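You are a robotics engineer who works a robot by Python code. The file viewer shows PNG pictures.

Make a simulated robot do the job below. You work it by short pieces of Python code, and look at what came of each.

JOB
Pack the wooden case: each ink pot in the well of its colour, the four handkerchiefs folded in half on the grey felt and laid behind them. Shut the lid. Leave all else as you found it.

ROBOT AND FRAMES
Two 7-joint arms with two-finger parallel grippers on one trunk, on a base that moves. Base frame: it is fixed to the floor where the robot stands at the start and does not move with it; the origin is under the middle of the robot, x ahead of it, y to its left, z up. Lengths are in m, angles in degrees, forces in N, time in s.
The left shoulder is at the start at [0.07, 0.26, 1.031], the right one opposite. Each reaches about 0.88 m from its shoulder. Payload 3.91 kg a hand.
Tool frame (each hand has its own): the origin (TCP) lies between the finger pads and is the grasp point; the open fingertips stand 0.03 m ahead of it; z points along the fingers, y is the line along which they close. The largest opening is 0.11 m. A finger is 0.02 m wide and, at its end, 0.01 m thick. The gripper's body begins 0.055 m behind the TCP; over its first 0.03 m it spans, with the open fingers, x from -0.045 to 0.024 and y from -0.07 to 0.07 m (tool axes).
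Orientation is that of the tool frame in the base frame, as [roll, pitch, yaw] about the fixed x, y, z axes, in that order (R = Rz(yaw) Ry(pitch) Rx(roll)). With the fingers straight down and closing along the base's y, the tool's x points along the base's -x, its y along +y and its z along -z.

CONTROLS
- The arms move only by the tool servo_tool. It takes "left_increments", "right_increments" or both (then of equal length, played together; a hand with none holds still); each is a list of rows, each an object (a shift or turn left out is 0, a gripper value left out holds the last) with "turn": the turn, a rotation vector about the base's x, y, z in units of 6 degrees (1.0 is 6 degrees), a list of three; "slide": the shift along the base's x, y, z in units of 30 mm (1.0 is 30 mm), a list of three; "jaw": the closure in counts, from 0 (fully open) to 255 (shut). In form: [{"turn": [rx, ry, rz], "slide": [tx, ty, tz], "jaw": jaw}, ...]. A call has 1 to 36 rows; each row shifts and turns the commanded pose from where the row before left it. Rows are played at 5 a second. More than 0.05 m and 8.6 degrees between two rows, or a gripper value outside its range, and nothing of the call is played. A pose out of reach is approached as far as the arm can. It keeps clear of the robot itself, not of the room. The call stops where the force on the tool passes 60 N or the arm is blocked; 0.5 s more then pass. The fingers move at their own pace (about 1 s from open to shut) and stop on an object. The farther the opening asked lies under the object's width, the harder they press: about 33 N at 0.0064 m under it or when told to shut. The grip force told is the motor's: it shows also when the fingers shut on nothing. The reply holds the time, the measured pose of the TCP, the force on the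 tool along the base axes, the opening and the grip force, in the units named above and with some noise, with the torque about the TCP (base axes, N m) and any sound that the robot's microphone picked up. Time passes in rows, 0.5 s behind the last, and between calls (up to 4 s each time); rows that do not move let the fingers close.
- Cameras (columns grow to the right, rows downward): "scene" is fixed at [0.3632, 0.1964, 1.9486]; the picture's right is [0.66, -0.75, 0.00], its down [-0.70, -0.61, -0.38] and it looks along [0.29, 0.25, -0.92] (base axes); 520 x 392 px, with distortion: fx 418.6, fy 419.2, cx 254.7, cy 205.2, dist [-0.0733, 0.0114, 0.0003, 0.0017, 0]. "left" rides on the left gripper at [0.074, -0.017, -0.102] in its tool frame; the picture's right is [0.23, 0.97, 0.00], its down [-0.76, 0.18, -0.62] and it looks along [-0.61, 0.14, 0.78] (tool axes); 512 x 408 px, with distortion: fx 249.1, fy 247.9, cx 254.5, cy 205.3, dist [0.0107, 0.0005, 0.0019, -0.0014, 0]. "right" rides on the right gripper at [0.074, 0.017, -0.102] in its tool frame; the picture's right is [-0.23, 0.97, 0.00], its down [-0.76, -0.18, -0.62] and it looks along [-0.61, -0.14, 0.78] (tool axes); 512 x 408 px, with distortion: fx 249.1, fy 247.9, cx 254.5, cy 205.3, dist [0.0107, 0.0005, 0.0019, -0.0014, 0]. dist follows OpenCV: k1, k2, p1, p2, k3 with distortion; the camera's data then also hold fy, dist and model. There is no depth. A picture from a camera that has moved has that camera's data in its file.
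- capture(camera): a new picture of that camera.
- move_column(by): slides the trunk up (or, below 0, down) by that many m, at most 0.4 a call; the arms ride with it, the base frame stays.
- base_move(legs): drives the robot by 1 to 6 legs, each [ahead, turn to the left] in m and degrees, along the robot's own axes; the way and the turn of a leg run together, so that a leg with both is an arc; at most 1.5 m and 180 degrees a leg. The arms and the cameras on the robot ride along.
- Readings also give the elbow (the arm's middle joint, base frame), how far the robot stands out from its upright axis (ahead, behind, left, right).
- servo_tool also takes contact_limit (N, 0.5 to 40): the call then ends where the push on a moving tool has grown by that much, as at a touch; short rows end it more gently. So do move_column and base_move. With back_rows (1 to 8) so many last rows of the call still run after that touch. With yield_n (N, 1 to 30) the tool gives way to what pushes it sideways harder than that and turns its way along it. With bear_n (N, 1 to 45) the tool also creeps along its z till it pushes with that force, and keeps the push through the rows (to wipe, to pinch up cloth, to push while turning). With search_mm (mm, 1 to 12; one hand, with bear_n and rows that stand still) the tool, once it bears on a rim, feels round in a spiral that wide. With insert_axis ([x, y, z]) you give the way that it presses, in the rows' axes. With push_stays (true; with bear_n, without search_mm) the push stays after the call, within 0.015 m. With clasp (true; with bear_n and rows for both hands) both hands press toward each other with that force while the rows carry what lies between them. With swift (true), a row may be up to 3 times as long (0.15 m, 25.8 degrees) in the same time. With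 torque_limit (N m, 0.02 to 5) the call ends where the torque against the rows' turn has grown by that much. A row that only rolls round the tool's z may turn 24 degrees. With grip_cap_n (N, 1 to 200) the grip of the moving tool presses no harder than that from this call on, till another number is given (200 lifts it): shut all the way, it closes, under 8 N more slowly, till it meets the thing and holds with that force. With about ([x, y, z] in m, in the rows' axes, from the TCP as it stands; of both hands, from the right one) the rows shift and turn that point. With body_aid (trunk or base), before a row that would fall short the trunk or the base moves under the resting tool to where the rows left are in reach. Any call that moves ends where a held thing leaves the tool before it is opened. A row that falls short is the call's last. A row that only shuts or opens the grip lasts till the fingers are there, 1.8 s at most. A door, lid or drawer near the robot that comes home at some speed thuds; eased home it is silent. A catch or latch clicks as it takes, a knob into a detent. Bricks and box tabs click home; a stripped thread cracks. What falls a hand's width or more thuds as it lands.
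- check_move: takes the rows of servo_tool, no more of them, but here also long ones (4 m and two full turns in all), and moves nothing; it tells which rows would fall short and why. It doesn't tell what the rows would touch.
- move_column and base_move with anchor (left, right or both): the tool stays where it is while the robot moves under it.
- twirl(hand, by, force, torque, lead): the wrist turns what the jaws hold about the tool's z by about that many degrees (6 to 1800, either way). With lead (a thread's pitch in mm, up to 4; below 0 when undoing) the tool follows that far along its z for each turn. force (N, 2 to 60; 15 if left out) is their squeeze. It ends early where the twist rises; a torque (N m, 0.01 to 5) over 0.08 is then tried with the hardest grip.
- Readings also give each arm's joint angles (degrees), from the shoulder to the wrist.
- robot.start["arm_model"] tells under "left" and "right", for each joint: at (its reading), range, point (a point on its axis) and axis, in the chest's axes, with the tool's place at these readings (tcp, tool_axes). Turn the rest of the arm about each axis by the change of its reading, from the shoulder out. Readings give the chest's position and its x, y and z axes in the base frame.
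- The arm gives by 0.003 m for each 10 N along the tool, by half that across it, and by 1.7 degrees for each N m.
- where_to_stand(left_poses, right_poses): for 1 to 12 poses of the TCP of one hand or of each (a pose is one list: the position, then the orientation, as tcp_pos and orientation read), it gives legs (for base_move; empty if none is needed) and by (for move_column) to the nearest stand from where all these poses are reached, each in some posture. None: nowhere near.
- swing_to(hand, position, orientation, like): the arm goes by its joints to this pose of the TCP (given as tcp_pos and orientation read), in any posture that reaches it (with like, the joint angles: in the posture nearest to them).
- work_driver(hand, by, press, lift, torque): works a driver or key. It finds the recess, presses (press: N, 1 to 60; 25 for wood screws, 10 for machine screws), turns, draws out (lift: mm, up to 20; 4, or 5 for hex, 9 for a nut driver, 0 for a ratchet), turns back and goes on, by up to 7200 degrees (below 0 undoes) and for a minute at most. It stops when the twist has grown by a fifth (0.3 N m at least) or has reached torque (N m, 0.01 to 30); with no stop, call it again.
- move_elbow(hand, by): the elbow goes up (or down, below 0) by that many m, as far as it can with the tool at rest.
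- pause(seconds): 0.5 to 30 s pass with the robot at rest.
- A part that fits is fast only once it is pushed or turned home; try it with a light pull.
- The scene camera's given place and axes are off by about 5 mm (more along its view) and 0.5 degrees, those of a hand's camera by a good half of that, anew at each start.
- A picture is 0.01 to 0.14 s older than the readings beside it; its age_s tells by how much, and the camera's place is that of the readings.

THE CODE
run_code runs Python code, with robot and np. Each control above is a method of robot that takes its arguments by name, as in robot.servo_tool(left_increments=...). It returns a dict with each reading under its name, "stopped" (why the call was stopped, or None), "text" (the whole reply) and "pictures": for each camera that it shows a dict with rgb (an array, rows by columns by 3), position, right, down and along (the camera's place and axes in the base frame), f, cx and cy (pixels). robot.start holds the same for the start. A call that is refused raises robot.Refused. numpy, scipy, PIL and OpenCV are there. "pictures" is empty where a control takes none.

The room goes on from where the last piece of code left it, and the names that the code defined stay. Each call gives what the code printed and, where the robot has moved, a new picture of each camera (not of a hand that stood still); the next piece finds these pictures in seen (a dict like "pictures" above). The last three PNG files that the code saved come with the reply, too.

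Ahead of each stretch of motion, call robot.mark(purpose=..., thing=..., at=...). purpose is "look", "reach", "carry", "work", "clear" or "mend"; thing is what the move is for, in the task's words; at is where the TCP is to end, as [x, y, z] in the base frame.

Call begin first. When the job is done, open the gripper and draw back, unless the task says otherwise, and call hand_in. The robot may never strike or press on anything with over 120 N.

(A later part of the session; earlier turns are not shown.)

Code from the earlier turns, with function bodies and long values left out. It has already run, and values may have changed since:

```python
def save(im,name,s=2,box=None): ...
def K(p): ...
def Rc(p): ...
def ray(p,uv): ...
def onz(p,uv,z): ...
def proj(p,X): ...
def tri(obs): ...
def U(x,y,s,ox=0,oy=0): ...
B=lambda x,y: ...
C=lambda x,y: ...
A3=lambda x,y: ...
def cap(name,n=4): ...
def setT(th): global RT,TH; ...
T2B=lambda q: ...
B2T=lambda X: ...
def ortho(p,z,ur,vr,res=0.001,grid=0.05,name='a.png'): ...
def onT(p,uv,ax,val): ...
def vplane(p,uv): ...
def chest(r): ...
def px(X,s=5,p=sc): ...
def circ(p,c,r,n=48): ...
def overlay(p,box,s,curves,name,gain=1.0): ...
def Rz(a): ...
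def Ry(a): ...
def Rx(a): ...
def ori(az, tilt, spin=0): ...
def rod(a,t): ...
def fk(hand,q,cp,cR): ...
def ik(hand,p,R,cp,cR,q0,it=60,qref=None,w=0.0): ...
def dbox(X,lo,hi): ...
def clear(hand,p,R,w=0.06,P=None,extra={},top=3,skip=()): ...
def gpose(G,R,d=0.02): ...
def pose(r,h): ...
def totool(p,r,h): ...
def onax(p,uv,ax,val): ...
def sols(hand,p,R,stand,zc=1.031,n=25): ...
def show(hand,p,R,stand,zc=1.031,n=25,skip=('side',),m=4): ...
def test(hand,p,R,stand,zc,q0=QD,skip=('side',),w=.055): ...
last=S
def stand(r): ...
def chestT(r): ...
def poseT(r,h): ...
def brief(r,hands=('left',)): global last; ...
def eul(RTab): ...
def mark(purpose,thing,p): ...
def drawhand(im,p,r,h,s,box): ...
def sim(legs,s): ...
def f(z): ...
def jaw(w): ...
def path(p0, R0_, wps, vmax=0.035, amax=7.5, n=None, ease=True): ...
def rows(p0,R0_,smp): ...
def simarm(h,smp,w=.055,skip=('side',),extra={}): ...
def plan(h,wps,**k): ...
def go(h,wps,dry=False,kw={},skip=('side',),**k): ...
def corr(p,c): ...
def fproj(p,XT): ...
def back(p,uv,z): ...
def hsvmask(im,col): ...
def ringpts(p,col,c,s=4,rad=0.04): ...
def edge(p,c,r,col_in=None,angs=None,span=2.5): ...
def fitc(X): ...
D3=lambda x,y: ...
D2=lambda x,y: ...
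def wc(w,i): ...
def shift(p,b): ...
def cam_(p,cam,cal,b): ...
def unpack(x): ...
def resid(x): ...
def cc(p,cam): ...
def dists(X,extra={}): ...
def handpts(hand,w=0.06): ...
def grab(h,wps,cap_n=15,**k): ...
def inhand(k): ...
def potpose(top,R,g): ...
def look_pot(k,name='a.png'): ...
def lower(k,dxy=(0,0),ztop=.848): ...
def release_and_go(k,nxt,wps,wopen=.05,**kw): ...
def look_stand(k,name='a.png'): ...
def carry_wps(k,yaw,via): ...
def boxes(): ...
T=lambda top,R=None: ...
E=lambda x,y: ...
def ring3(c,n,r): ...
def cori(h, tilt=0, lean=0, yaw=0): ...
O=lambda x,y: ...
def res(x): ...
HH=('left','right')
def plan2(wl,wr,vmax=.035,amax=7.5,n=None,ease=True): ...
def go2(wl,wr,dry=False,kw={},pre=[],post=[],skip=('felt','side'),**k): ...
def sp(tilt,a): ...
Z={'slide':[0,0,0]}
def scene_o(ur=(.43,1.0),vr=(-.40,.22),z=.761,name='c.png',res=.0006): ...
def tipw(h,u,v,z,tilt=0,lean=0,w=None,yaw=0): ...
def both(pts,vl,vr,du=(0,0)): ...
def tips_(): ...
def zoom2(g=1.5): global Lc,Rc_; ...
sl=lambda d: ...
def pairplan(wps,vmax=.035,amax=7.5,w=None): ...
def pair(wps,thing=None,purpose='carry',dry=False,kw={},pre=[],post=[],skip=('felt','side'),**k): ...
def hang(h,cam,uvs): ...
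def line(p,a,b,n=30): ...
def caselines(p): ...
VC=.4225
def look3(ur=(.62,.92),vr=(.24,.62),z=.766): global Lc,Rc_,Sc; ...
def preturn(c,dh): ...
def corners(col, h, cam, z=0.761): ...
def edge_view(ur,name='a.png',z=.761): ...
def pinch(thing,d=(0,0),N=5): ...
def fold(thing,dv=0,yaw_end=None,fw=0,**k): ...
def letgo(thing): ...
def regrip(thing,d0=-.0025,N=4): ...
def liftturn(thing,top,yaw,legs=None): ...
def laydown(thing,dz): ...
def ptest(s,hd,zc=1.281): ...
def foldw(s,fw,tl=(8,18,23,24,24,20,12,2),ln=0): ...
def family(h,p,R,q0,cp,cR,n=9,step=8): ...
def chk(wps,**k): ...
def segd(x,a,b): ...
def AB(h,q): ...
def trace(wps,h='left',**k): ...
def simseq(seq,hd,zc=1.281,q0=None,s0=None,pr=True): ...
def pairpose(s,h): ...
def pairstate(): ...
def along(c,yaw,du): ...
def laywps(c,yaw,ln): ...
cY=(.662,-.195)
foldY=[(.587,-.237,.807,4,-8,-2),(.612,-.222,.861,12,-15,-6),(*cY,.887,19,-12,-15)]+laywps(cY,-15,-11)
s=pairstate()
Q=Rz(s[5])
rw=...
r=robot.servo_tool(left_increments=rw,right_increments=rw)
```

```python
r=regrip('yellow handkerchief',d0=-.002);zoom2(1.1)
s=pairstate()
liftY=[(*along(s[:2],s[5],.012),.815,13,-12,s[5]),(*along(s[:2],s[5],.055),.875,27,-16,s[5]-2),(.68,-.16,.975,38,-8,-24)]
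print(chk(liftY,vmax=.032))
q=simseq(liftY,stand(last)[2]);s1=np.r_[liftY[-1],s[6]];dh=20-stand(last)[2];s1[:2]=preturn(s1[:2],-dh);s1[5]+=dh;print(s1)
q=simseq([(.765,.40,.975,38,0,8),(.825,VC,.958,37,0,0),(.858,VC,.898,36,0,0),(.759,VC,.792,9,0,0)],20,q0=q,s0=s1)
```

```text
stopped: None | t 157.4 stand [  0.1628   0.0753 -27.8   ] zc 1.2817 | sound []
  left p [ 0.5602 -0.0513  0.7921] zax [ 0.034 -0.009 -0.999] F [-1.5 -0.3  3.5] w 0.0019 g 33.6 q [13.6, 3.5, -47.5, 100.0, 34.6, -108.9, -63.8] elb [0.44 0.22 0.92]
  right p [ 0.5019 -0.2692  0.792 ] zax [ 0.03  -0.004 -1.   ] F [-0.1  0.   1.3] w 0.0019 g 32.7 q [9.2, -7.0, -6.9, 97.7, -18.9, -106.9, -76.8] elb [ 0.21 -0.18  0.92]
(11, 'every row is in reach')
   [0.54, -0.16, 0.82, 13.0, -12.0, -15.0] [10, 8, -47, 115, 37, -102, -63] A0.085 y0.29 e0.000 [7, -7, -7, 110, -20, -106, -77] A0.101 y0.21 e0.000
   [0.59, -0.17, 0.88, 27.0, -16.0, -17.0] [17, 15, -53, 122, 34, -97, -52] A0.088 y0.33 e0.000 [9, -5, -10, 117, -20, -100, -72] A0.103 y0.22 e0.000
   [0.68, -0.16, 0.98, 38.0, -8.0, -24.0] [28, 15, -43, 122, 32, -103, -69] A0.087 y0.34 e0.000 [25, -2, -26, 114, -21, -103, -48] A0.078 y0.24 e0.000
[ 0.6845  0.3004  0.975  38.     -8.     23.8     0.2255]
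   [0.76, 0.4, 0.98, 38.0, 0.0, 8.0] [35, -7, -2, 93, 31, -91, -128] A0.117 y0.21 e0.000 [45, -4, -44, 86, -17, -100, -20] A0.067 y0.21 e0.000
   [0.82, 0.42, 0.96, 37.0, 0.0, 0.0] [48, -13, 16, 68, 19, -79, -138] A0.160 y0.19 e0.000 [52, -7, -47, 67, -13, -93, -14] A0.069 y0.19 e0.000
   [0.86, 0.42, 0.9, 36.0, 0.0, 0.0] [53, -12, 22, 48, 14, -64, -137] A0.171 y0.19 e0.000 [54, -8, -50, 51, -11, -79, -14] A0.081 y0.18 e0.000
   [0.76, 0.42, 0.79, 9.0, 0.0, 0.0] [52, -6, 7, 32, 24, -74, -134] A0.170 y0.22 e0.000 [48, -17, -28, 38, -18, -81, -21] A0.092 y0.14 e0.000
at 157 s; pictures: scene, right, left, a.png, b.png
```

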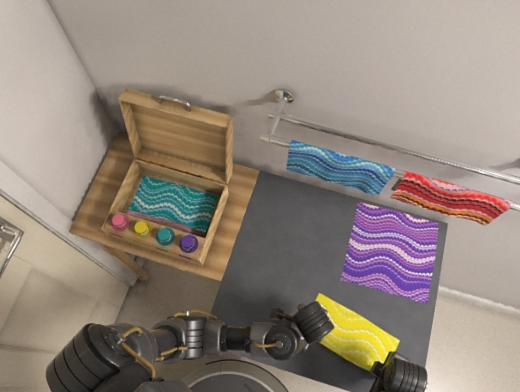

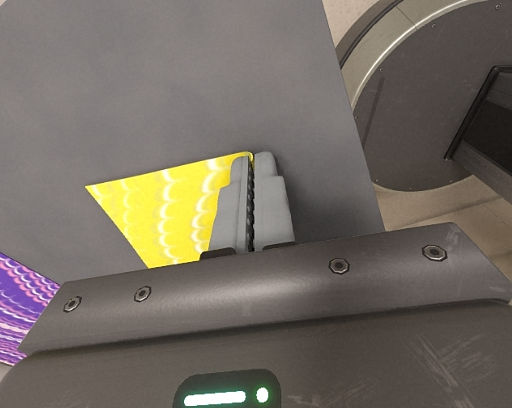

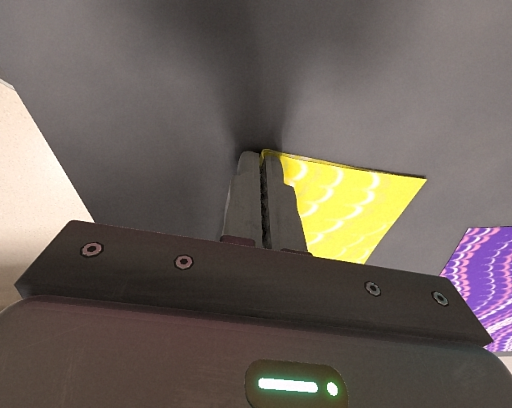

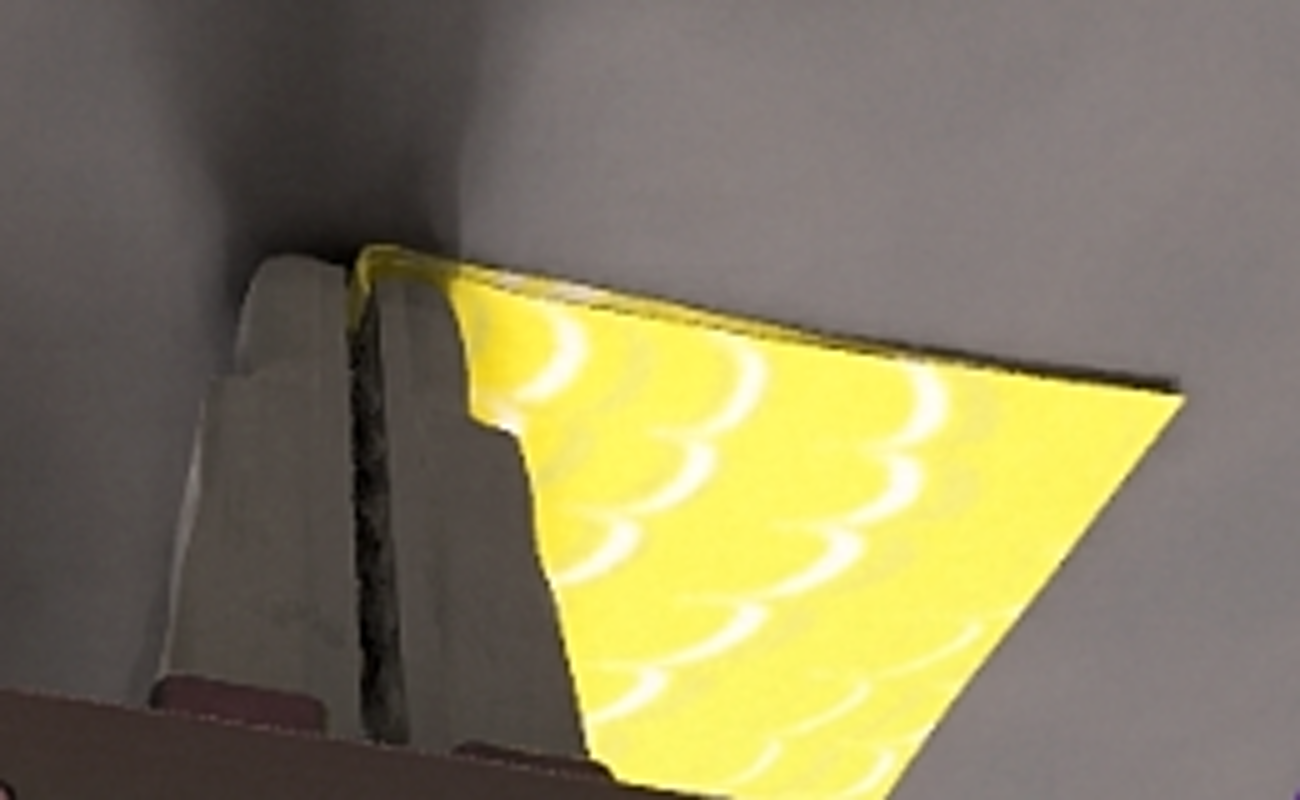

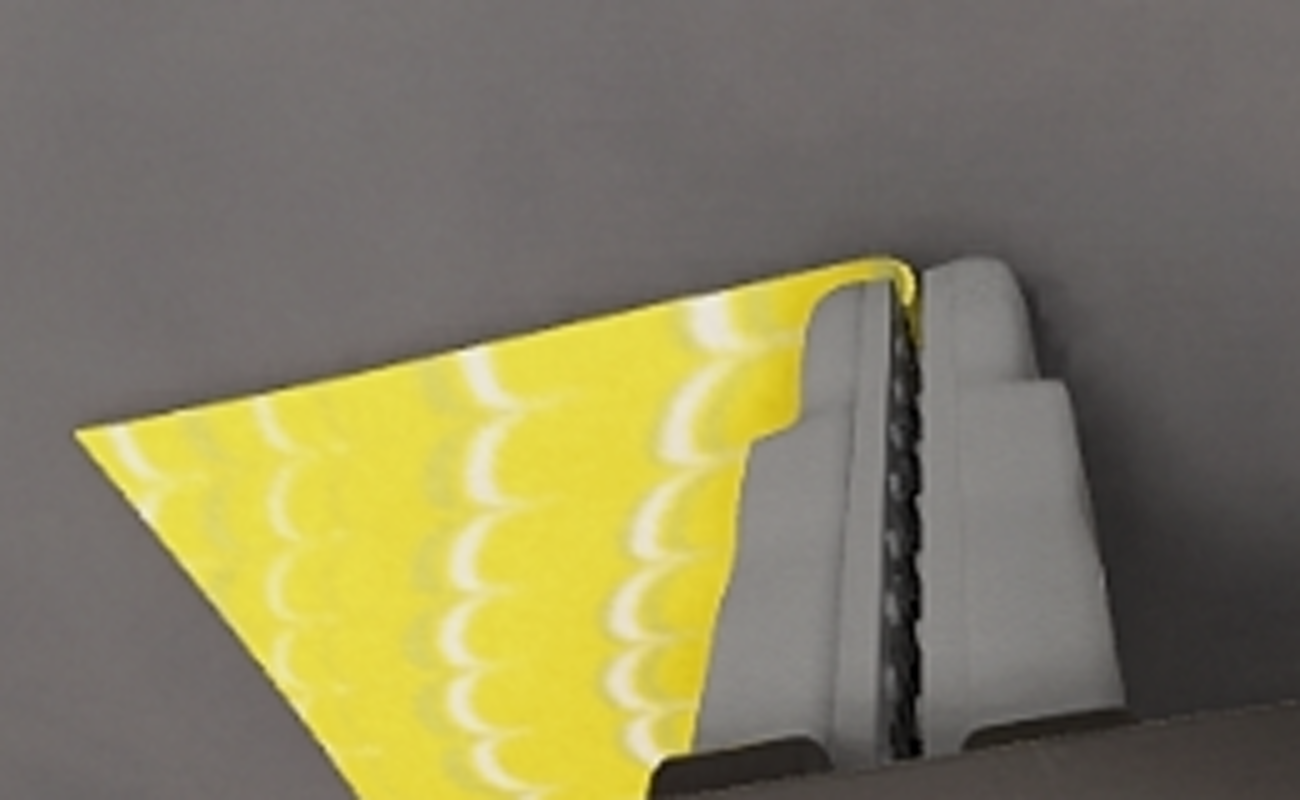

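```python
def lift_turn_in(thing,lift,dz):
    r=pair(lift,thing,vmax=.032);assert r and r['stopped'] is None
    dh=20.3-stand(last)[2];c=preturn(tips_()[0],-dh);mark('carry',thing,[c[0],c[1],.998])
    r=robot.base_move(legs=[[0,dh]]);brief(r,HH);print(pairstate());assert r['stopped'] is None
    return pair([(.765,.39,.975,38,0,9),(.825,VC,.955+dz,37,0,0),(.856,VC,.892+dz,36,0,0)],thing,vmax=.036)
r=lift_turn_in('yellow handkerchief',liftY,.006)
```

```text
11 rows [((0.1, 'pot_purple', 'upper'), np.float64(0.0), array([  28.,   16.,  -43.,  122.,   32., -103.,  -68.])), ((0.234, 'rail', 'fing'), np.float64(0.0), array([  25.,   -2.,  -25.,  114.,  -22., -103.,  -48.]))] every row is in reach
stopped: None | t 160.1 stand [  0.1628   0.0753 -27.8   ] zc 1.2815 | sound []
  left p [ 0.7099 -0.0477  0.9974] zax [ 0.518 -0.351 -0.78 ] F [0.  0.1 0.2] w 0.0019 g 33.2 q [27.7, 15.2, -42.4, 121.9, 30.9, -102.6, -67.7] elb [0.56 0.25 0.96]
  right p [ 0.617  -0.2549  0.998 ] zax [ 0.564 -0.25  -0.787] F [ 0.3  0.2 -0.1] w 0.0019 g 32.7 q [24.8, -1.5, -25.3, 114.5, -21.5, -102.9, -47.7] elb [ 0.28 -0.25  0.95]
pair [  0.68    -0.1596   0.9741  38.0601  -7.8841 -24.1497   0.2253]
stopped: None | t 162.9 stand [ 0.166   0.0729 21.2   ] zc 1.2816 | sound []
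  left p [0.6165 0.4061 0.9982] zax [ 0.603  0.16  -0.781] F [ 0.3 -0.1  0.1] w 0.0019 g 32.7 q [27.7, 15.2, -42.3, 122.0, 30.8, -102.8, -67.6] elb [0.29 0.49 0.96]
  right p [0.7127 0.1999 0.9977] zax [ 0.559  0.264 -0.786] F [-0.1  0.  -0.2] w 0.0019 g 32.6 q [24.8, -1.5, -25.2, 114.4, -21.5, -102.8, -47.7] elb [ 0.49 -0.05  0.95]
[ 0.6817  0.3101  0.9744 38.0495 -8.004  25.0052  0.2257]
11 rows [((0.042, 'lid', 'fing'), np.float64(0.0001), array([  52.,  -12.,   20.,   48.,   13.,  -64., -134.])), ((0.04, 'lid', 'fing'), np.float64(0.0), array([ 53.,  -7., -49.,  55., -11., -81., -13.]))] every row is in reach
stopped: None | t 165.6 stand [ 0.166   0.0729 21.2   ] zc 1.2816 | sound []
  left p [0.8382 0.5353 0.9225] zax [ 0.589  0.    -0.808] F [0.2 0.2 0.3] w 0.0019 g 32.7 q [51.7, -11.7, 18.9, 48.1, 10.3, -64.2, -131.3] elb [0.45 0.39 1.07]
  right p [0.8382 0.3101 0.9224] zax [ 0.591  0.001 -0.807] F [ 0.3  0.3 -0.1] w 0.0019 g 32.6 q [52.8, -6.5, -49.4, 55.0, -11.0, -81.0, -13.9] elb [0.59 0.03 1.07]
pair [ 0.8559  0.4228  0.8982 36.15    0.0085  0.0254  0.2252]
at 166 s; pictures: scene, right, left
```

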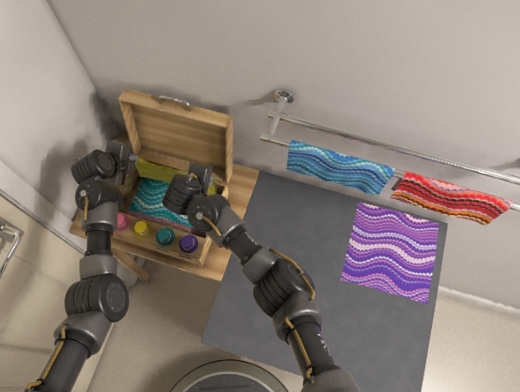

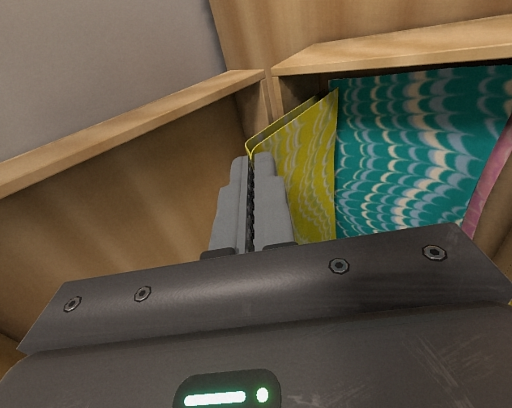

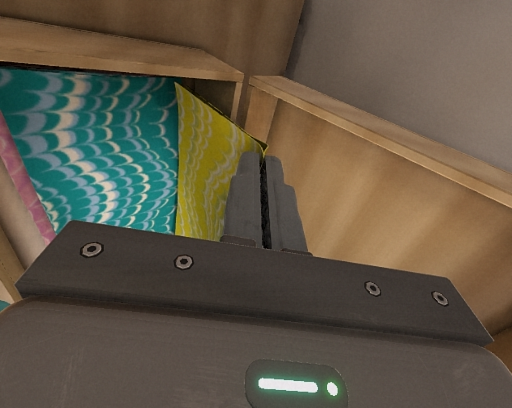

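```python
def laydown(thing,dz):
    lay=[(.856,VC,.873+dz,36),(.831,VC,.864+dz,33),(.798,VC,.842+dz,27),(.771,VC,.812+dz,18),(.757,VC,.785+dz,9)]
    r=pair(lay,thing,vmax=.022);assert r and r['stopped'] is None
    r=pair([(.761,VC,.82+dz,11),(.752,VC,.888,20)],thing,'clear',pre=[{'jaw':jaw(.031)}],vmax=.028);return r
r=laydown('yellow handkerchief',.006);look3(z=.771)
```

```text
9 rows [((0.016, 'pot_pink', 'body'), np.float64(0.0001), array([  52.,   -6.,    5.,   33.,   18.,  -75., -128.])), ((0.016, 'pot_purple', 'body'), np.float64(0.0001), array([ 45., -15., -27.,  42., -18., -83., -22.]))] every row is in reach
stopped: None | t 169.0 stand [ 0.166   0.0729 21.2   ] zc 1.282 | sound []
  left p [0.7531 0.536  0.8207] zax [ 0.153 -0.005 -0.988] F [ 0.  -0.7  0.5] w 0.0019 g 33.2 q [52.2, -6.1, 5.2, 31.6, 17.6, -74.7, -127.2] elb [0.44 0.42 1.08]
  right p [0.7526 0.3095 0.8211] zax [ 0.151 -0.002 -0.988] F [0.2 0.2 0.3] w 0.0019 g 32.5 q [45.5, -15.2, -26.4, 42.1, -17.8, -83.2, -21.7] elb [0.54 0.06 1.05]
pair [ 0.7574  0.4227  0.7912  8.7506 -0.2644 -0.1298  0.2265]
5 rows [((0.02, 'cL', 'fing'), np.float64(0.0001), array([  42.,   -7.,    2.,   67.,   24.,  -91., -134.])), ((0.018, 'cR', 'fing'), np.float64(0.0), array([ 42., -12., -33.,  68., -20., -99., -16.]))] every row is in reach
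stopped: None | t 171.2 stand [ 0.166   0.0729 21.2   ] zc 1.282 | sound []
  left p [0.7413 0.5351 0.916 ] zax [ 0.347  0.001 -0.938] F [ 0.5 -0.4  0.5] w 0.0308 g 0.1 q [41.8, -6.3, 2.3, 68.5, 21.7, -91.1, -131.2] elb [0.41 0.41 1.02]
  right p [0.7412 0.3096 0.9152] zax [ 0.345 -0.001 -0.938] F [ 0.4  0.6 -0.1] w 0.0308 g 0.1 q [41.9, -12.2, -33.2, 68.5, -19.9, -98.8, -15.6] elb [0.54 0.04 1.03]
pair [ 0.7516  0.4223  0.8875 20.2501  0.0435 -0.0176  0.2255]
at 171 s; pictures: scene, right, left, a.png, b.png, c.png
```

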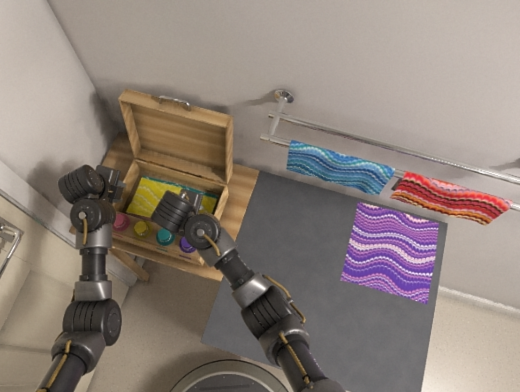

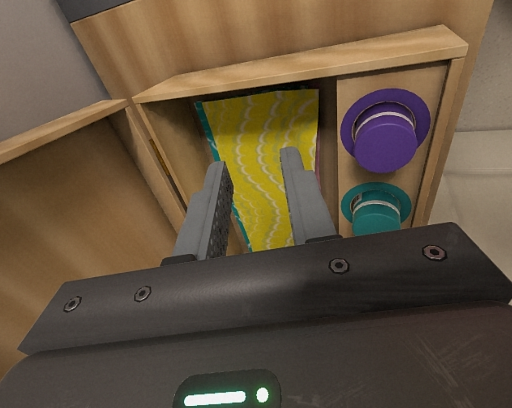

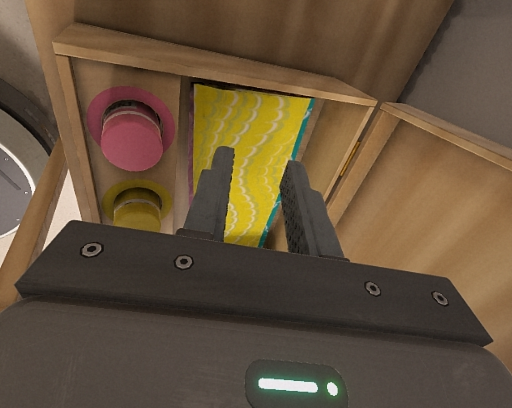

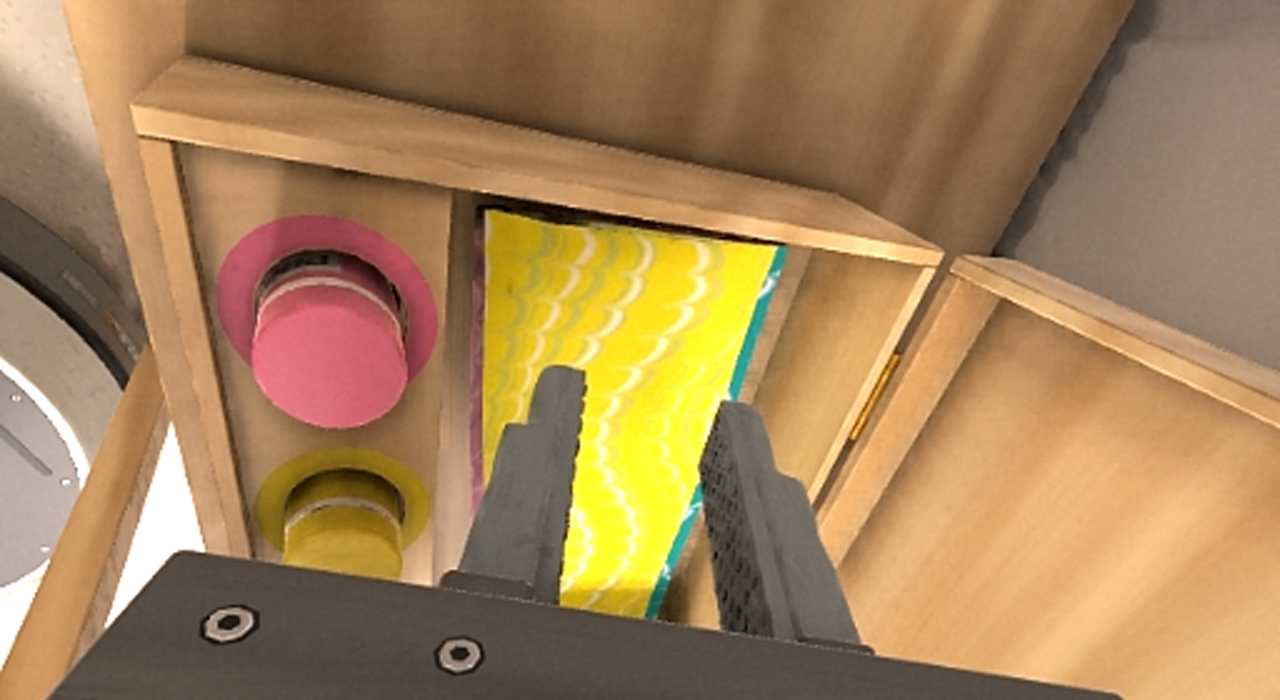

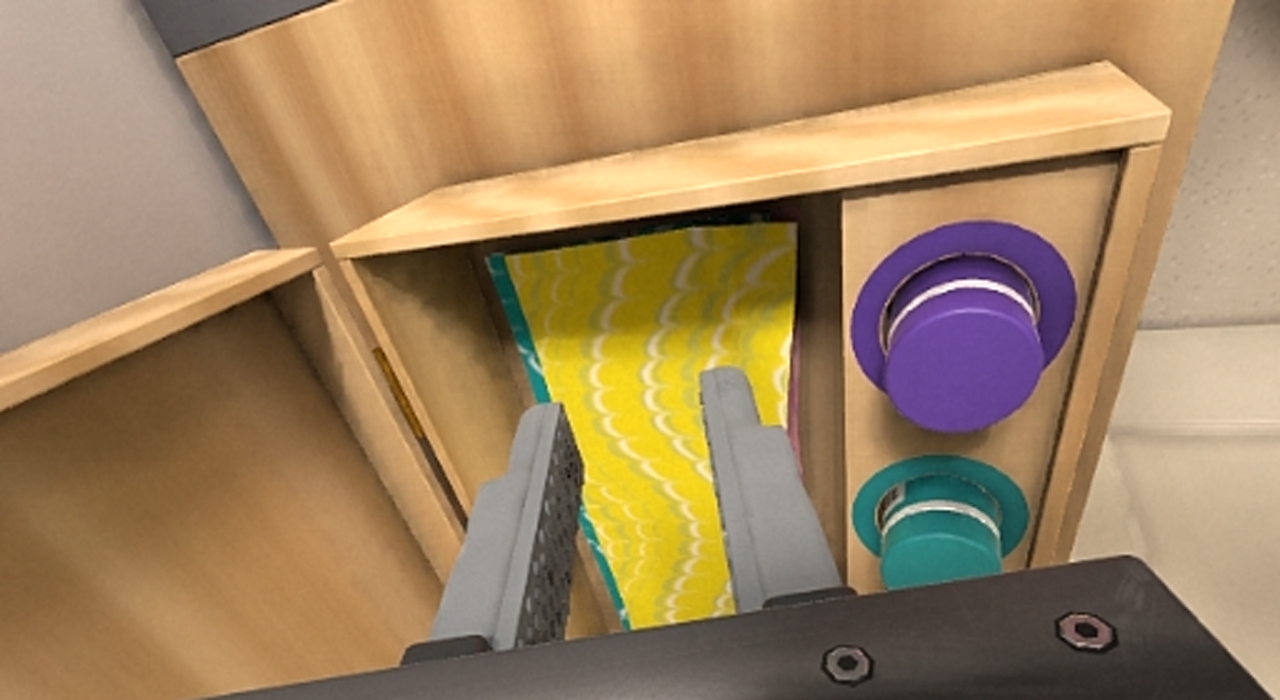

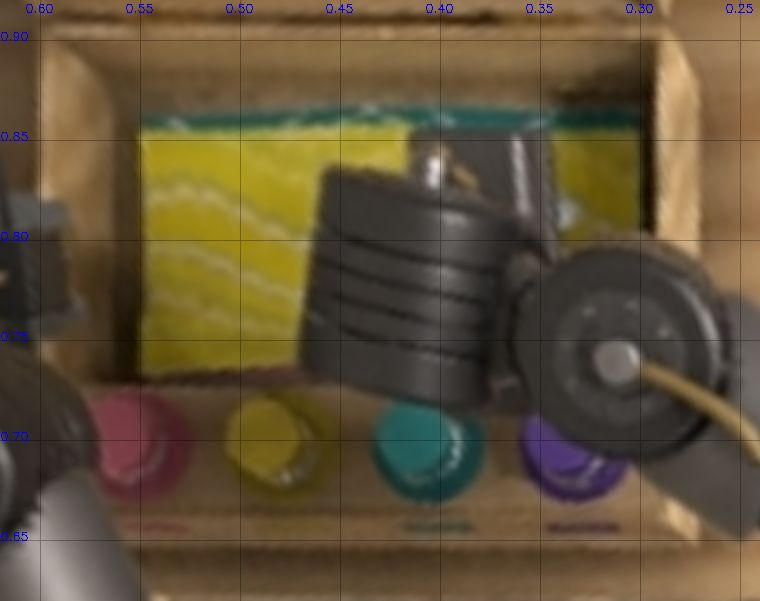

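```python
q0=simseq([(.69,.255,.888,26,0,27)],stand(last)[2])
for hd in (-25,-28):
    print(hd);s0=np.array([.69,.255,.888,26,0,27,.2255]);dh=hd-stand(last)[2];s0[:2]=preturn(s0[:2],-dh);s0[5]+=dh;print(s0)
    seqP=[(.735,-.228,.81,25,-6,-3),(.752,-.236,.766,24,-4,0,.215),(.54,-.215,.766,10,-4,-7),(.58,-.22,.785,3,-4,-7),(.655,-.229,.766,0,0,-7,.225),(.657,-.229,.807,5,-8,-7),(.665,-.215,.861,13,-14,-10),(.672,-.198,.887,19,-12,-15),(.54,-.162,.766,2,0,-15)]
    simseq(seqP,hd,q0=q0,s0=s0)
```

```text
[0.69, 0.26, 0.89, 26.0, 0.0, 27.0] [34, 11, -60, 106, 44, -107, -68] A0.088 y0.31 e0.000 [18, -9, -4, 106, -38, -101, -56] A0.066 y0.20 e0.000
-25
[  0.6601  -0.1792   0.888   26.       0.     -19.2      0.2255]
   [0.74, -0.23, 0.81, 25.0, -6.0, -3.0] [28, -3, -46, 80, 47, -86, -69] A0.093 y0.22 e0.000 [35, 0, -8, 66, -38, -73, -66] A0.096 y0.25 e0.000
   [0.75, -0.24, 0.77, 24.0, -4.0, 0.0] [29, -9, -39, 66, 42, -76, -67] A0.116 y0.18 e0.000 [41, 0, -15, 48, -31, -60, -72] A0.128 y0.26 e0.000
   [0.54, -0.22, 0.77, 10.0, -4.0, -7.0] [22, -1, -67, 92, 58, -102, -62] A0.083 y0.23 e0.000 [13, -13, 21, 96, -60, -102, -69] A0.097 y0.18 e0.000
   [0.58, -0.22, 0.78, 3.0, -4.0, -7.0] [24, -5, -52, 87, 55, -108, -73] A0.084 y0.20 e0.000 [23, -12, 17, 85, -56, -110, -66] A0.089 y0.19 e0.000
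   [0.66, -0.23, 0.77, 0.0, 0.0, -7.0] [29, -12, -35, 66, 48, -100, -84] A0.094 y0.16 e0.000 [37, -4, 1, 56, -48, -95, -59] A0.089 y0.24 e0.000
   [0.66, -0.23, 0.81, 5.0, -8.0, -7.0] [27, -8, -37, 81, 52, -103, -84] A0.108 y0.19 e0.000 [34, -7, 9, 69, -53, -102, -60] A0.090 y0.22 e0.000
   [0.66, -0.22, 0.86, 13.0, -14.0, -10.0] [26, -3, -40, 96, 53, -105, -84] A0.104 y0.22 e0.000 [31, -14, 15, 85, -55, -108, -61] A0.085 y0.18 e0.000
   [0.67, -0.2, 0.89, 19.0, -12.0, -15.0] [28, 2, -43, 102, 51, -106, -84] A0.104 y0.25 e0.000 [27, -16, 12, 94, -55, -108, -56] A0.081 y0.16 e0.000
   [0.54, -0.16, 0.77, 2.0, 0.0, -15.0] [19, 3, -56, 96, 50, -111, -74] A0.086 y0.26 e0.000 [12, -17, 15, 97, -57, -112, -57] A0.078 y0.16 e0.000
-28
[  0.6462  -0.2048   0.888   26.       0.     -22.2      0.2255]
   [0.74, -0.23, 0.81, 25.0, -6.0, -3.0] [28, 0, -46, 83, 49, -88, -68] A0.092 y0.24 e0.000 [38, -2, -12, 61, -37, -70, -65] A0.095 y0.24 e0.000
   [0.75, -0.24, 0.77, 24.0, -4.0, 0.0] [28, -6, -39, 70, 44, -79, -67] A0.112 y0.20 e0.000 [44, -2, -18, 42, -29, -57, -72] A0.131 y0.24 e0.000
   [0.54, -0.22, 0.77, 10.0, -4.0, -7.0] [22, 2, -67, 95, 58, -103, -60] A0.079 y0.25 e0.000 [15, -13, 16, 93, -61, -102, -65] A0.095 y0.19 e0.000
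   [0.58, -0.22, 0.78, 3.0, -4.0, -7.0] [23, -2, -52, 90, 56, -109, -72] A0.080 y0.22 e0.000 [25, -12, 13, 81, -57, -108, -64] A0.087 y0.19 e0.000
   [0.66, -0.23, 0.77, 0.0, 0.0, -7.0] [28, -9, -36, 70, 51, -103, -84] A0.090 y0.18 e0.000 [40, -5, -4, 51, -47, -91, -58] A0.088 y0.23 e0.000
   [0.66, -0.23, 0.81, 5.0, -8.0, -7.0] [26, -5, -37, 85, 54, -105, -84] A0.104 y0.21 e0.000 [37, -8, 4, 63, -53, -99, -57] A0.091 y0.21 e0.000
   [0.66, -0.22, 0.86, 13.0, -14.0, -10.0] [26, 1, -40, 99, 55, -106, -83] A0.100 y0.25 e0.000 [33, -14, 11, 80, -57, -106, -57] A0.084 y0.17 e0.000
   [0.67, -0.2, 0.89, 19.0, -12.0, -15.0] [27, 6, -43, 105, 53, -107, -82] A0.099 y0.28 e0.000 [29, -17, 9, 91, -57, -106, -52] A0.079 y0.16 e0.000
   [0.54, -0.16, 0.77, 2.0, 0.0, -15.0] [19, 6, -56, 99, 51, -112, -72] A0.083 y0.27 e0.000 [13, -17, 12, 93, -59, -111, -55] A0.076 y0.16 e0.000
at 171 s; pictures: none, as the robot has not moved
```

```python
dh=-26.5-stand(last)[2]
r=pair([(.69,.26,.888,27,0,25)],'purple handkerchief','reach',w=.014,vmax=.04);assert r
c=preturn(tips_()[0],-dh);mark('reach','purple handkerchief',[c[0],c[1],.915])
r=robot.base_move(legs=[[0,dh]]);brief(r,HH);print(pairstate())
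appP=[(.738,-.231,.81,24,-4,-3),(.755,-.237,.771,22,0,1,.218)]
dragP=[(.555,-.217,.771,22,0,-5)]
hopP=[(.56,-.218,.785,17,-3,-5),(.62,-.222,.787,6,-4,-5),(.652,-.226,.777,0,0,-5,.225),(.654,-.226,.766,0,0,-5,.225)]
print(chk(appP),chk(appP+dragP+hopP))
```

```text
7 rows [((0.031, 'pot_yellow', 'fing'), np.float64(0.0001), array([  33.,   11.,  -59.,  106.,   44., -105.,  -71.])), ((0.046, 'pot_purple', 'fing'), np.float64(0.0), array([  18.,   -7.,   -7.,  107.,  -36., -101.,  -52.]))] every row is in reach
stopped: None | t 173.1 stand [ 0.166   0.0729 21.2   ] zc 1.2819 | sound []
  left p [0.63   0.3565 0.915 ] zax [ 0.408  0.188 -0.893] F [0.4 0.  0.4] w 0.0135 g 0.1 q [32.8, 11.2, -58.2, 105.6, 44.0, -104.8, -71.9] elb [0.32 0.47 0.97]
  right p [0.7258 0.1518 0.9154] zax [ 0.411  0.193 -0.891] F [ 0.2 -0.4  0. ] w 0.014 g 0.0 q [18.0, -7.1, -6.7, 107.0, -35.8, -100.6, -52.4] elb [ 0.44 -0.04  0.93]
pair [ 0.6902  0.2599  0.8885 26.8501 -0.1441 25.0854  0.226 ]
stopped: None | t 175.8 stand [  0.1628   0.0789 -26.9   ] zc 1.2819 | sound []
  left p [ 0.6839 -0.0826  0.9146] zax [ 0.411 -0.179 -0.894] F [ 0.2 -0.1 -0.1] w 0.0135 g 0.0 q [32.7, 11.1, -58.0, 105.5, 43.9, -104.7, -72.1] elb [0.56 0.22 0.97]
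  right p [ 0.595  -0.29    0.9157] zax [ 0.415 -0.175 -0.893] F [ 0.4  0.  -0.1] w 0.014 g 0.1 q [18.0, -7.2, -6.7, 107.0, -35.7, -100.8, -52.4] elb [ 0.26 -0.21  0.93]
[  0.6519  -0.1916   0.8884  26.6999  -0.1606 -23.1793   0.2255]
(8, 'every row is in reach') (19, "left hand would fall short: row 15 (row 15: the arm would meet the robot's body; short by 0.008 m and 3.0 degrees; another posture of the arm reaches ")
at 176 s; pictures: scene, right, left
```

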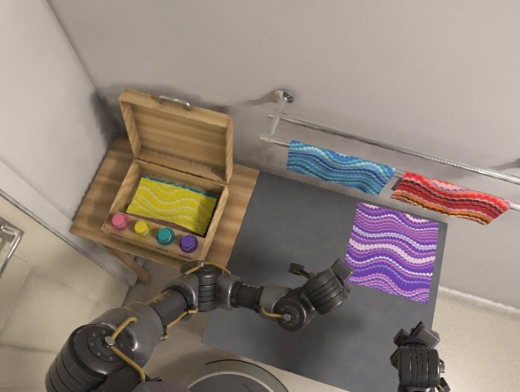

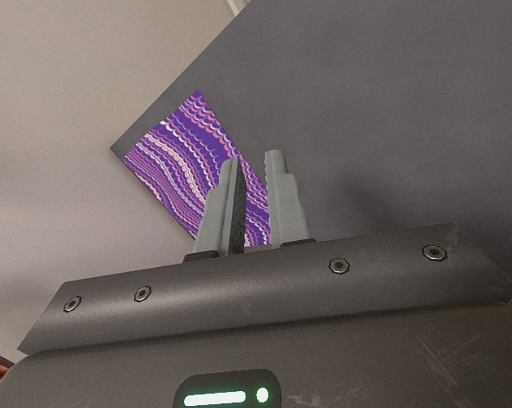

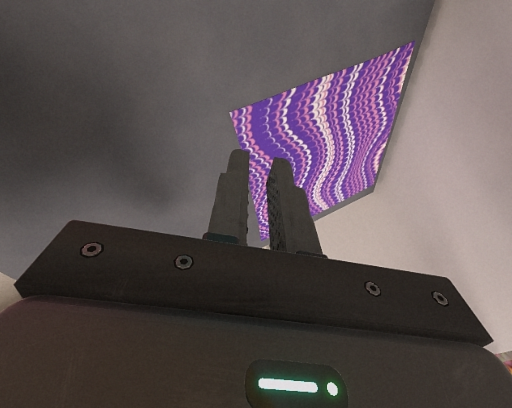

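```python
scene_o((.62,.92),(.24,.62),z=.771,res=.0005)
appP=[(.738,-.231,.81,24,-6,-3),(.755,-.237,.772,22,-5,1,.218)]
dragP=[(.565,-.215,.772,22,-5,-7)]
hopP=[(.57,-.216,.786,18,-10,-7),(.625,-.222,.787,6,-8,-7),(.66,-.227,.777,0,-1,-7,.225),(.663,-.227,.766,0,0,-7,.225)]
cP=(.675,-.20)
foldP=[(.665,-.227,.807,5,-8,-7),(.67,-.215,.861,13,-14,-10),(*cP,.887,19,-12,-15)]+laywps(cP,-15,-11)
print(chk(appP+dragP+hopP),chk(appP+dragP+hopP+foldP,vmax=.04,amax=8))
```

```text
(19, 'every row is in reach') (27, 'every row is in reach')
at 176 s; pictures: scene, c.png
```

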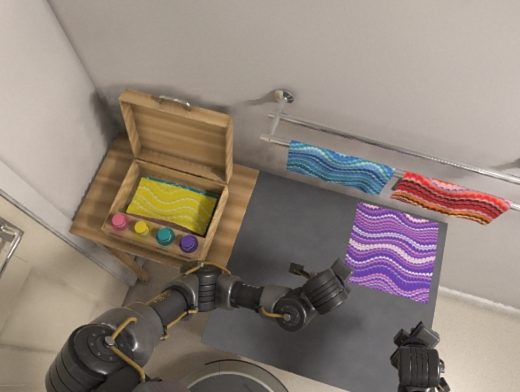

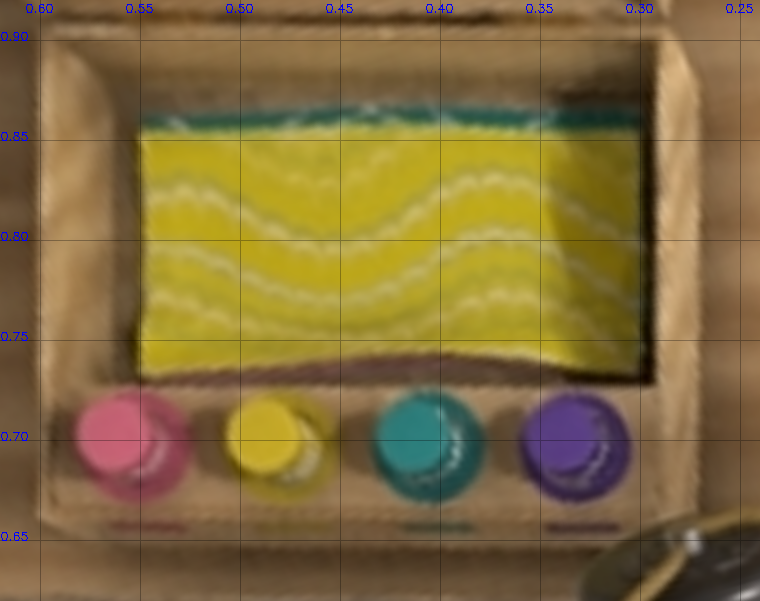

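```python
r=pair(appP,'purple handkerchief','reach',vmax=.035)
Lc=cc(cap('left',2),'left');Rc_=cc(cap('right',2),'right');edge_view((.68,.86));print(tips_())
```

```text
8 rows [((0.117, 'cR', 'upper'), np.float64(0.0), array([ 29.,  -9., -36.,  67.,  44., -79., -69.])), ((0.146, 'rail', 'wr'), np.float64(0.0001), array([ 47.,  -2., -15.,  38., -29., -59., -75.]))] every row is in reach
stopped: None | t 178.1 stand [  0.1628   0.0789 -26.9   ] zc 1.2819 | sound []
  left p [ 0.7417 -0.1273  0.7995] zax [ 0.376 -0.074 -0.924] F [0.2 0.  0.4] w 0.0135 g 0.0 q [28.6, -8.1, -36.3, 67.9, 41.6, -79.1, -66.0] elb [0.49 0.12 0.97]
  right p [ 0.7459 -0.3462  0.7996] zax [ 0.373  0.007 -0.928] F [0.6 0.1 0. ] w 0.014 g 0.1 q [46.8, -2.4, -15.6, 37.6, -29.3, -58.5, -75.3] elb [ 0.38 -0.3   1.05]
pair [ 0.755  -0.2372  0.7717 21.945  -5.0462  1.1147  0.2176]
[[ 0.7529 -0.1296  0.7718]
 [ 0.7571 -0.346   0.7718]]
at 178 s; pictures: scene, right, left, a.png
```

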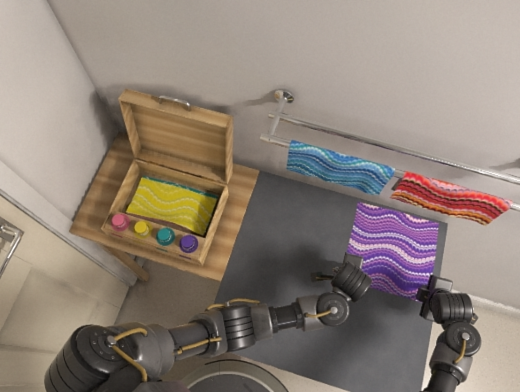

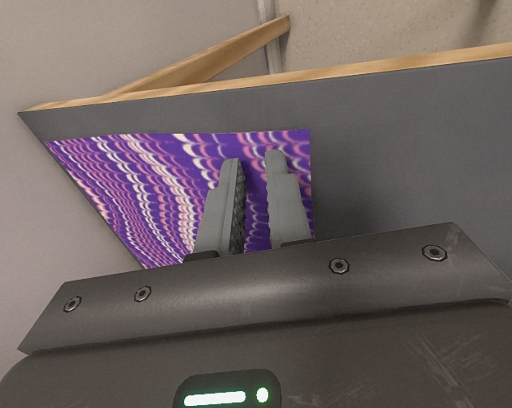

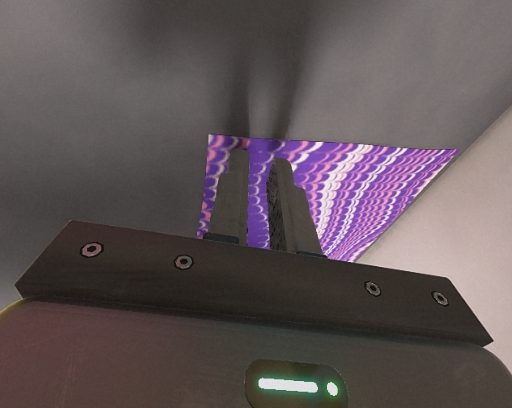

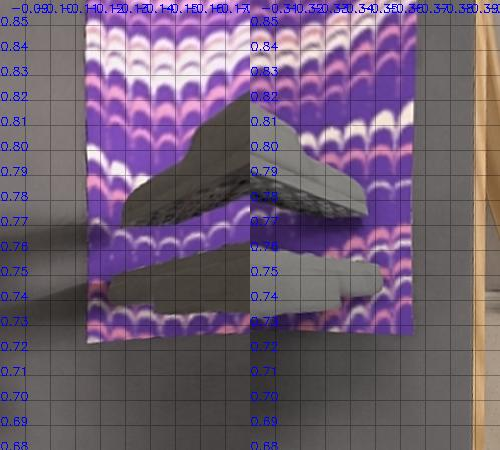

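```python
r=pair(dragP,'purple handkerchief','work',vmax=.0135,pre=[Z,Z,Z],kw=dict(bear_n=3))
Lc=cc(cap('left',2),'left');Rc_=cc(cap('right',2),'right');edge_view((.50,.84));print(tips_())
scene_o((.45,.9),(-.42,0),res=.0005);
```

```text
18 rows [((0.133, 'cR', 'upper'), np.float64(0.0002), array([ 28.,   5., -81.,  95.,  62., -97., -51.])), ((0.153, 'rail', 'wr'), np.float64(0.0001), array([ 11.,  -6.,   9.,  97., -55., -86., -64.]))] every row is in reach
stopped: None | t 182.6 stand [  0.1628   0.0789 -26.9   ] zc 1.2819 | sound []
  left p [ 0.5746 -0.1059  0.7951] zax [ 0.373 -0.131 -0.919] F [ 7.6 -2.1 17.7] w 0.0113 g 0.2 q [26.7, 4.7, -77.2, 93.1, 59.2, -94.5, -51.7] elb [0.5  0.2  0.95]
  right p [ 0.5519 -0.3216  0.7949] zax [ 0.402 -0.053 -0.914] F [10.5 -1.1 23.5] w 0.0111 g 0.0 q [11.4, -0.9, 2.5, 94.9, -52.0, -80.6, -59.5] elb [ 0.2  -0.23  0.92]
pair [ 0.5751 -0.2159  0.7675 23.2474 -5.7065 -5.9215  0.2156]
[[ 0.5858 -0.1098  0.7675]
 [ 0.564  -0.3231  0.7675]]
at 183 s; pictures: scene, right, left, a.png, c.png
```

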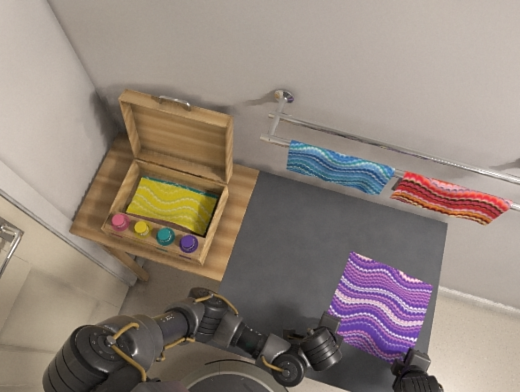

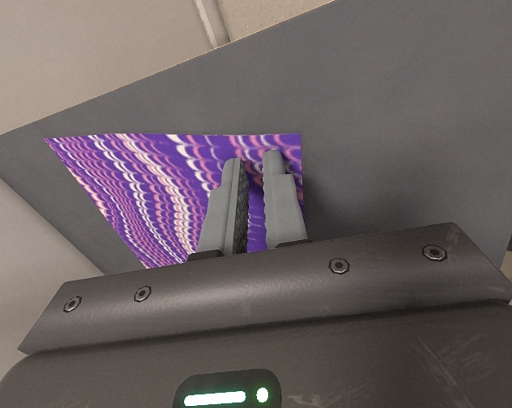

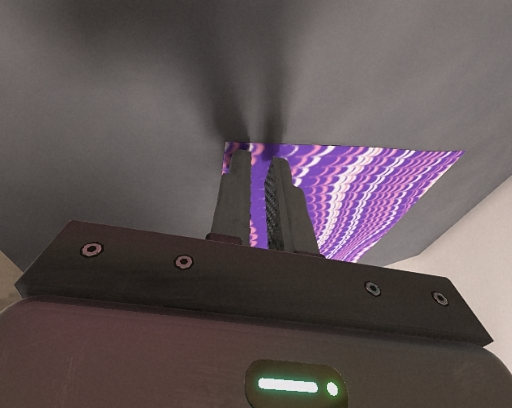

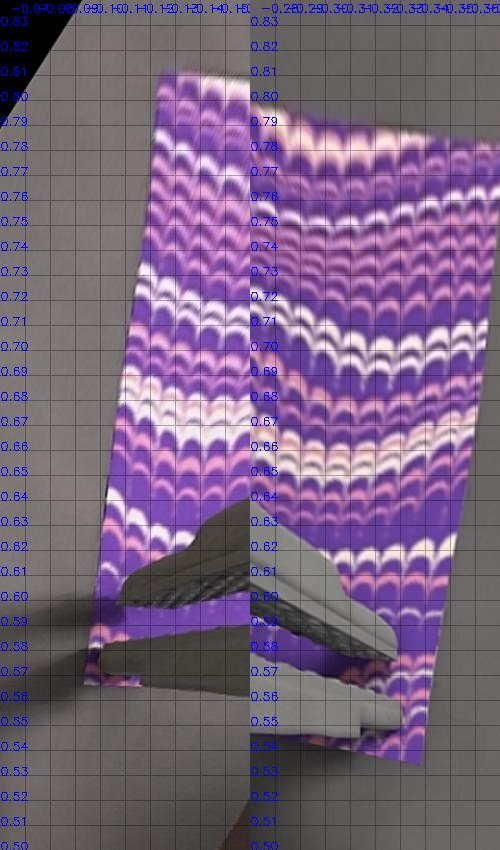

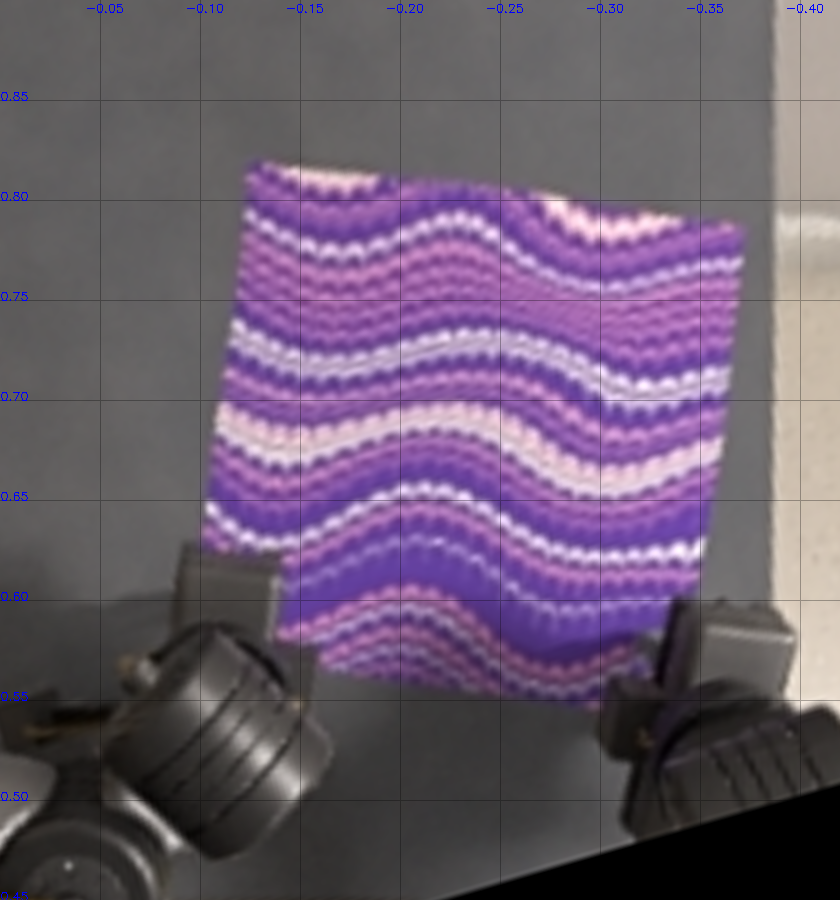

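```python
s=pairstate()
hopP=[(s[0]-.004,s[1],.79,22,-8,-6),(.63,-.226,.795,8,-8,-7),(.672,-.232,.783,1,-1,-7.1,.225)]
cP=(.685,-.20)
foldP=[(.675,-.232,.807,5,-8,-7),(.68,-.218,.861,13,-14,-10),(*cP,.887,19,-12,-15)]+laywps(cP,-15,-11)
print(chk(hopP+[(.6735,-.232,.761,0,0,-7.1)]+foldP,vmax=.035))
a,smp=pairplan(hopP,vmax=.028)
for h in HH: a[h+'_increments'][1]['jaw']=jaw(.04)
c=robot.check_move(**a)['text'];print(c)
if 'every' in c:
    mark('reach','purple handkerchief',smp['left'][-1][0])
    r=robot.servo_tool(**a);brief(r,HH);print(pairstate())
    Lc=cc(cap('left',2),'left');Rc_=cc(cap('right',2),'right');edge_view((.52,.83));print(tips_())
```

```text
(17, 'every row is in reach')
every row is in reach
stopped: None | t 184.7 stand [  0.1628   0.0789 -26.9   ] zc 1.2819 | sound []
  left p [ 0.683  -0.1193  0.8062] zax [ 0.003 -0.015 -1.   ] F [ 0.4 -0.1  0.1] w 0.0402 g 0.1 q [30.1, -10.6, -31.7, 67.9, 43.9, -101.1, -81.0] elb [0.49 0.11 0.98]
  right p [ 0.6527 -0.344   0.8015] zax [-0.01   0.005 -1.   ] F [ 0.4 -0.7 -0.1] w 0.0402 g 0.0 q [42.0, -3.9, -3.4, 47.7, -43.1, -90.8, -61.6] elb [ 0.37 -0.29  1.02]
[ 0.6676 -0.2317  0.7739 -0.1471 -0.7971 -7.7424  0.2265]
[[ 0.6831 -0.1197  0.7762]
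 [ 0.6524 -0.3439  0.7715]]
at 185 s; pictures: scene, right, left, a.png
```

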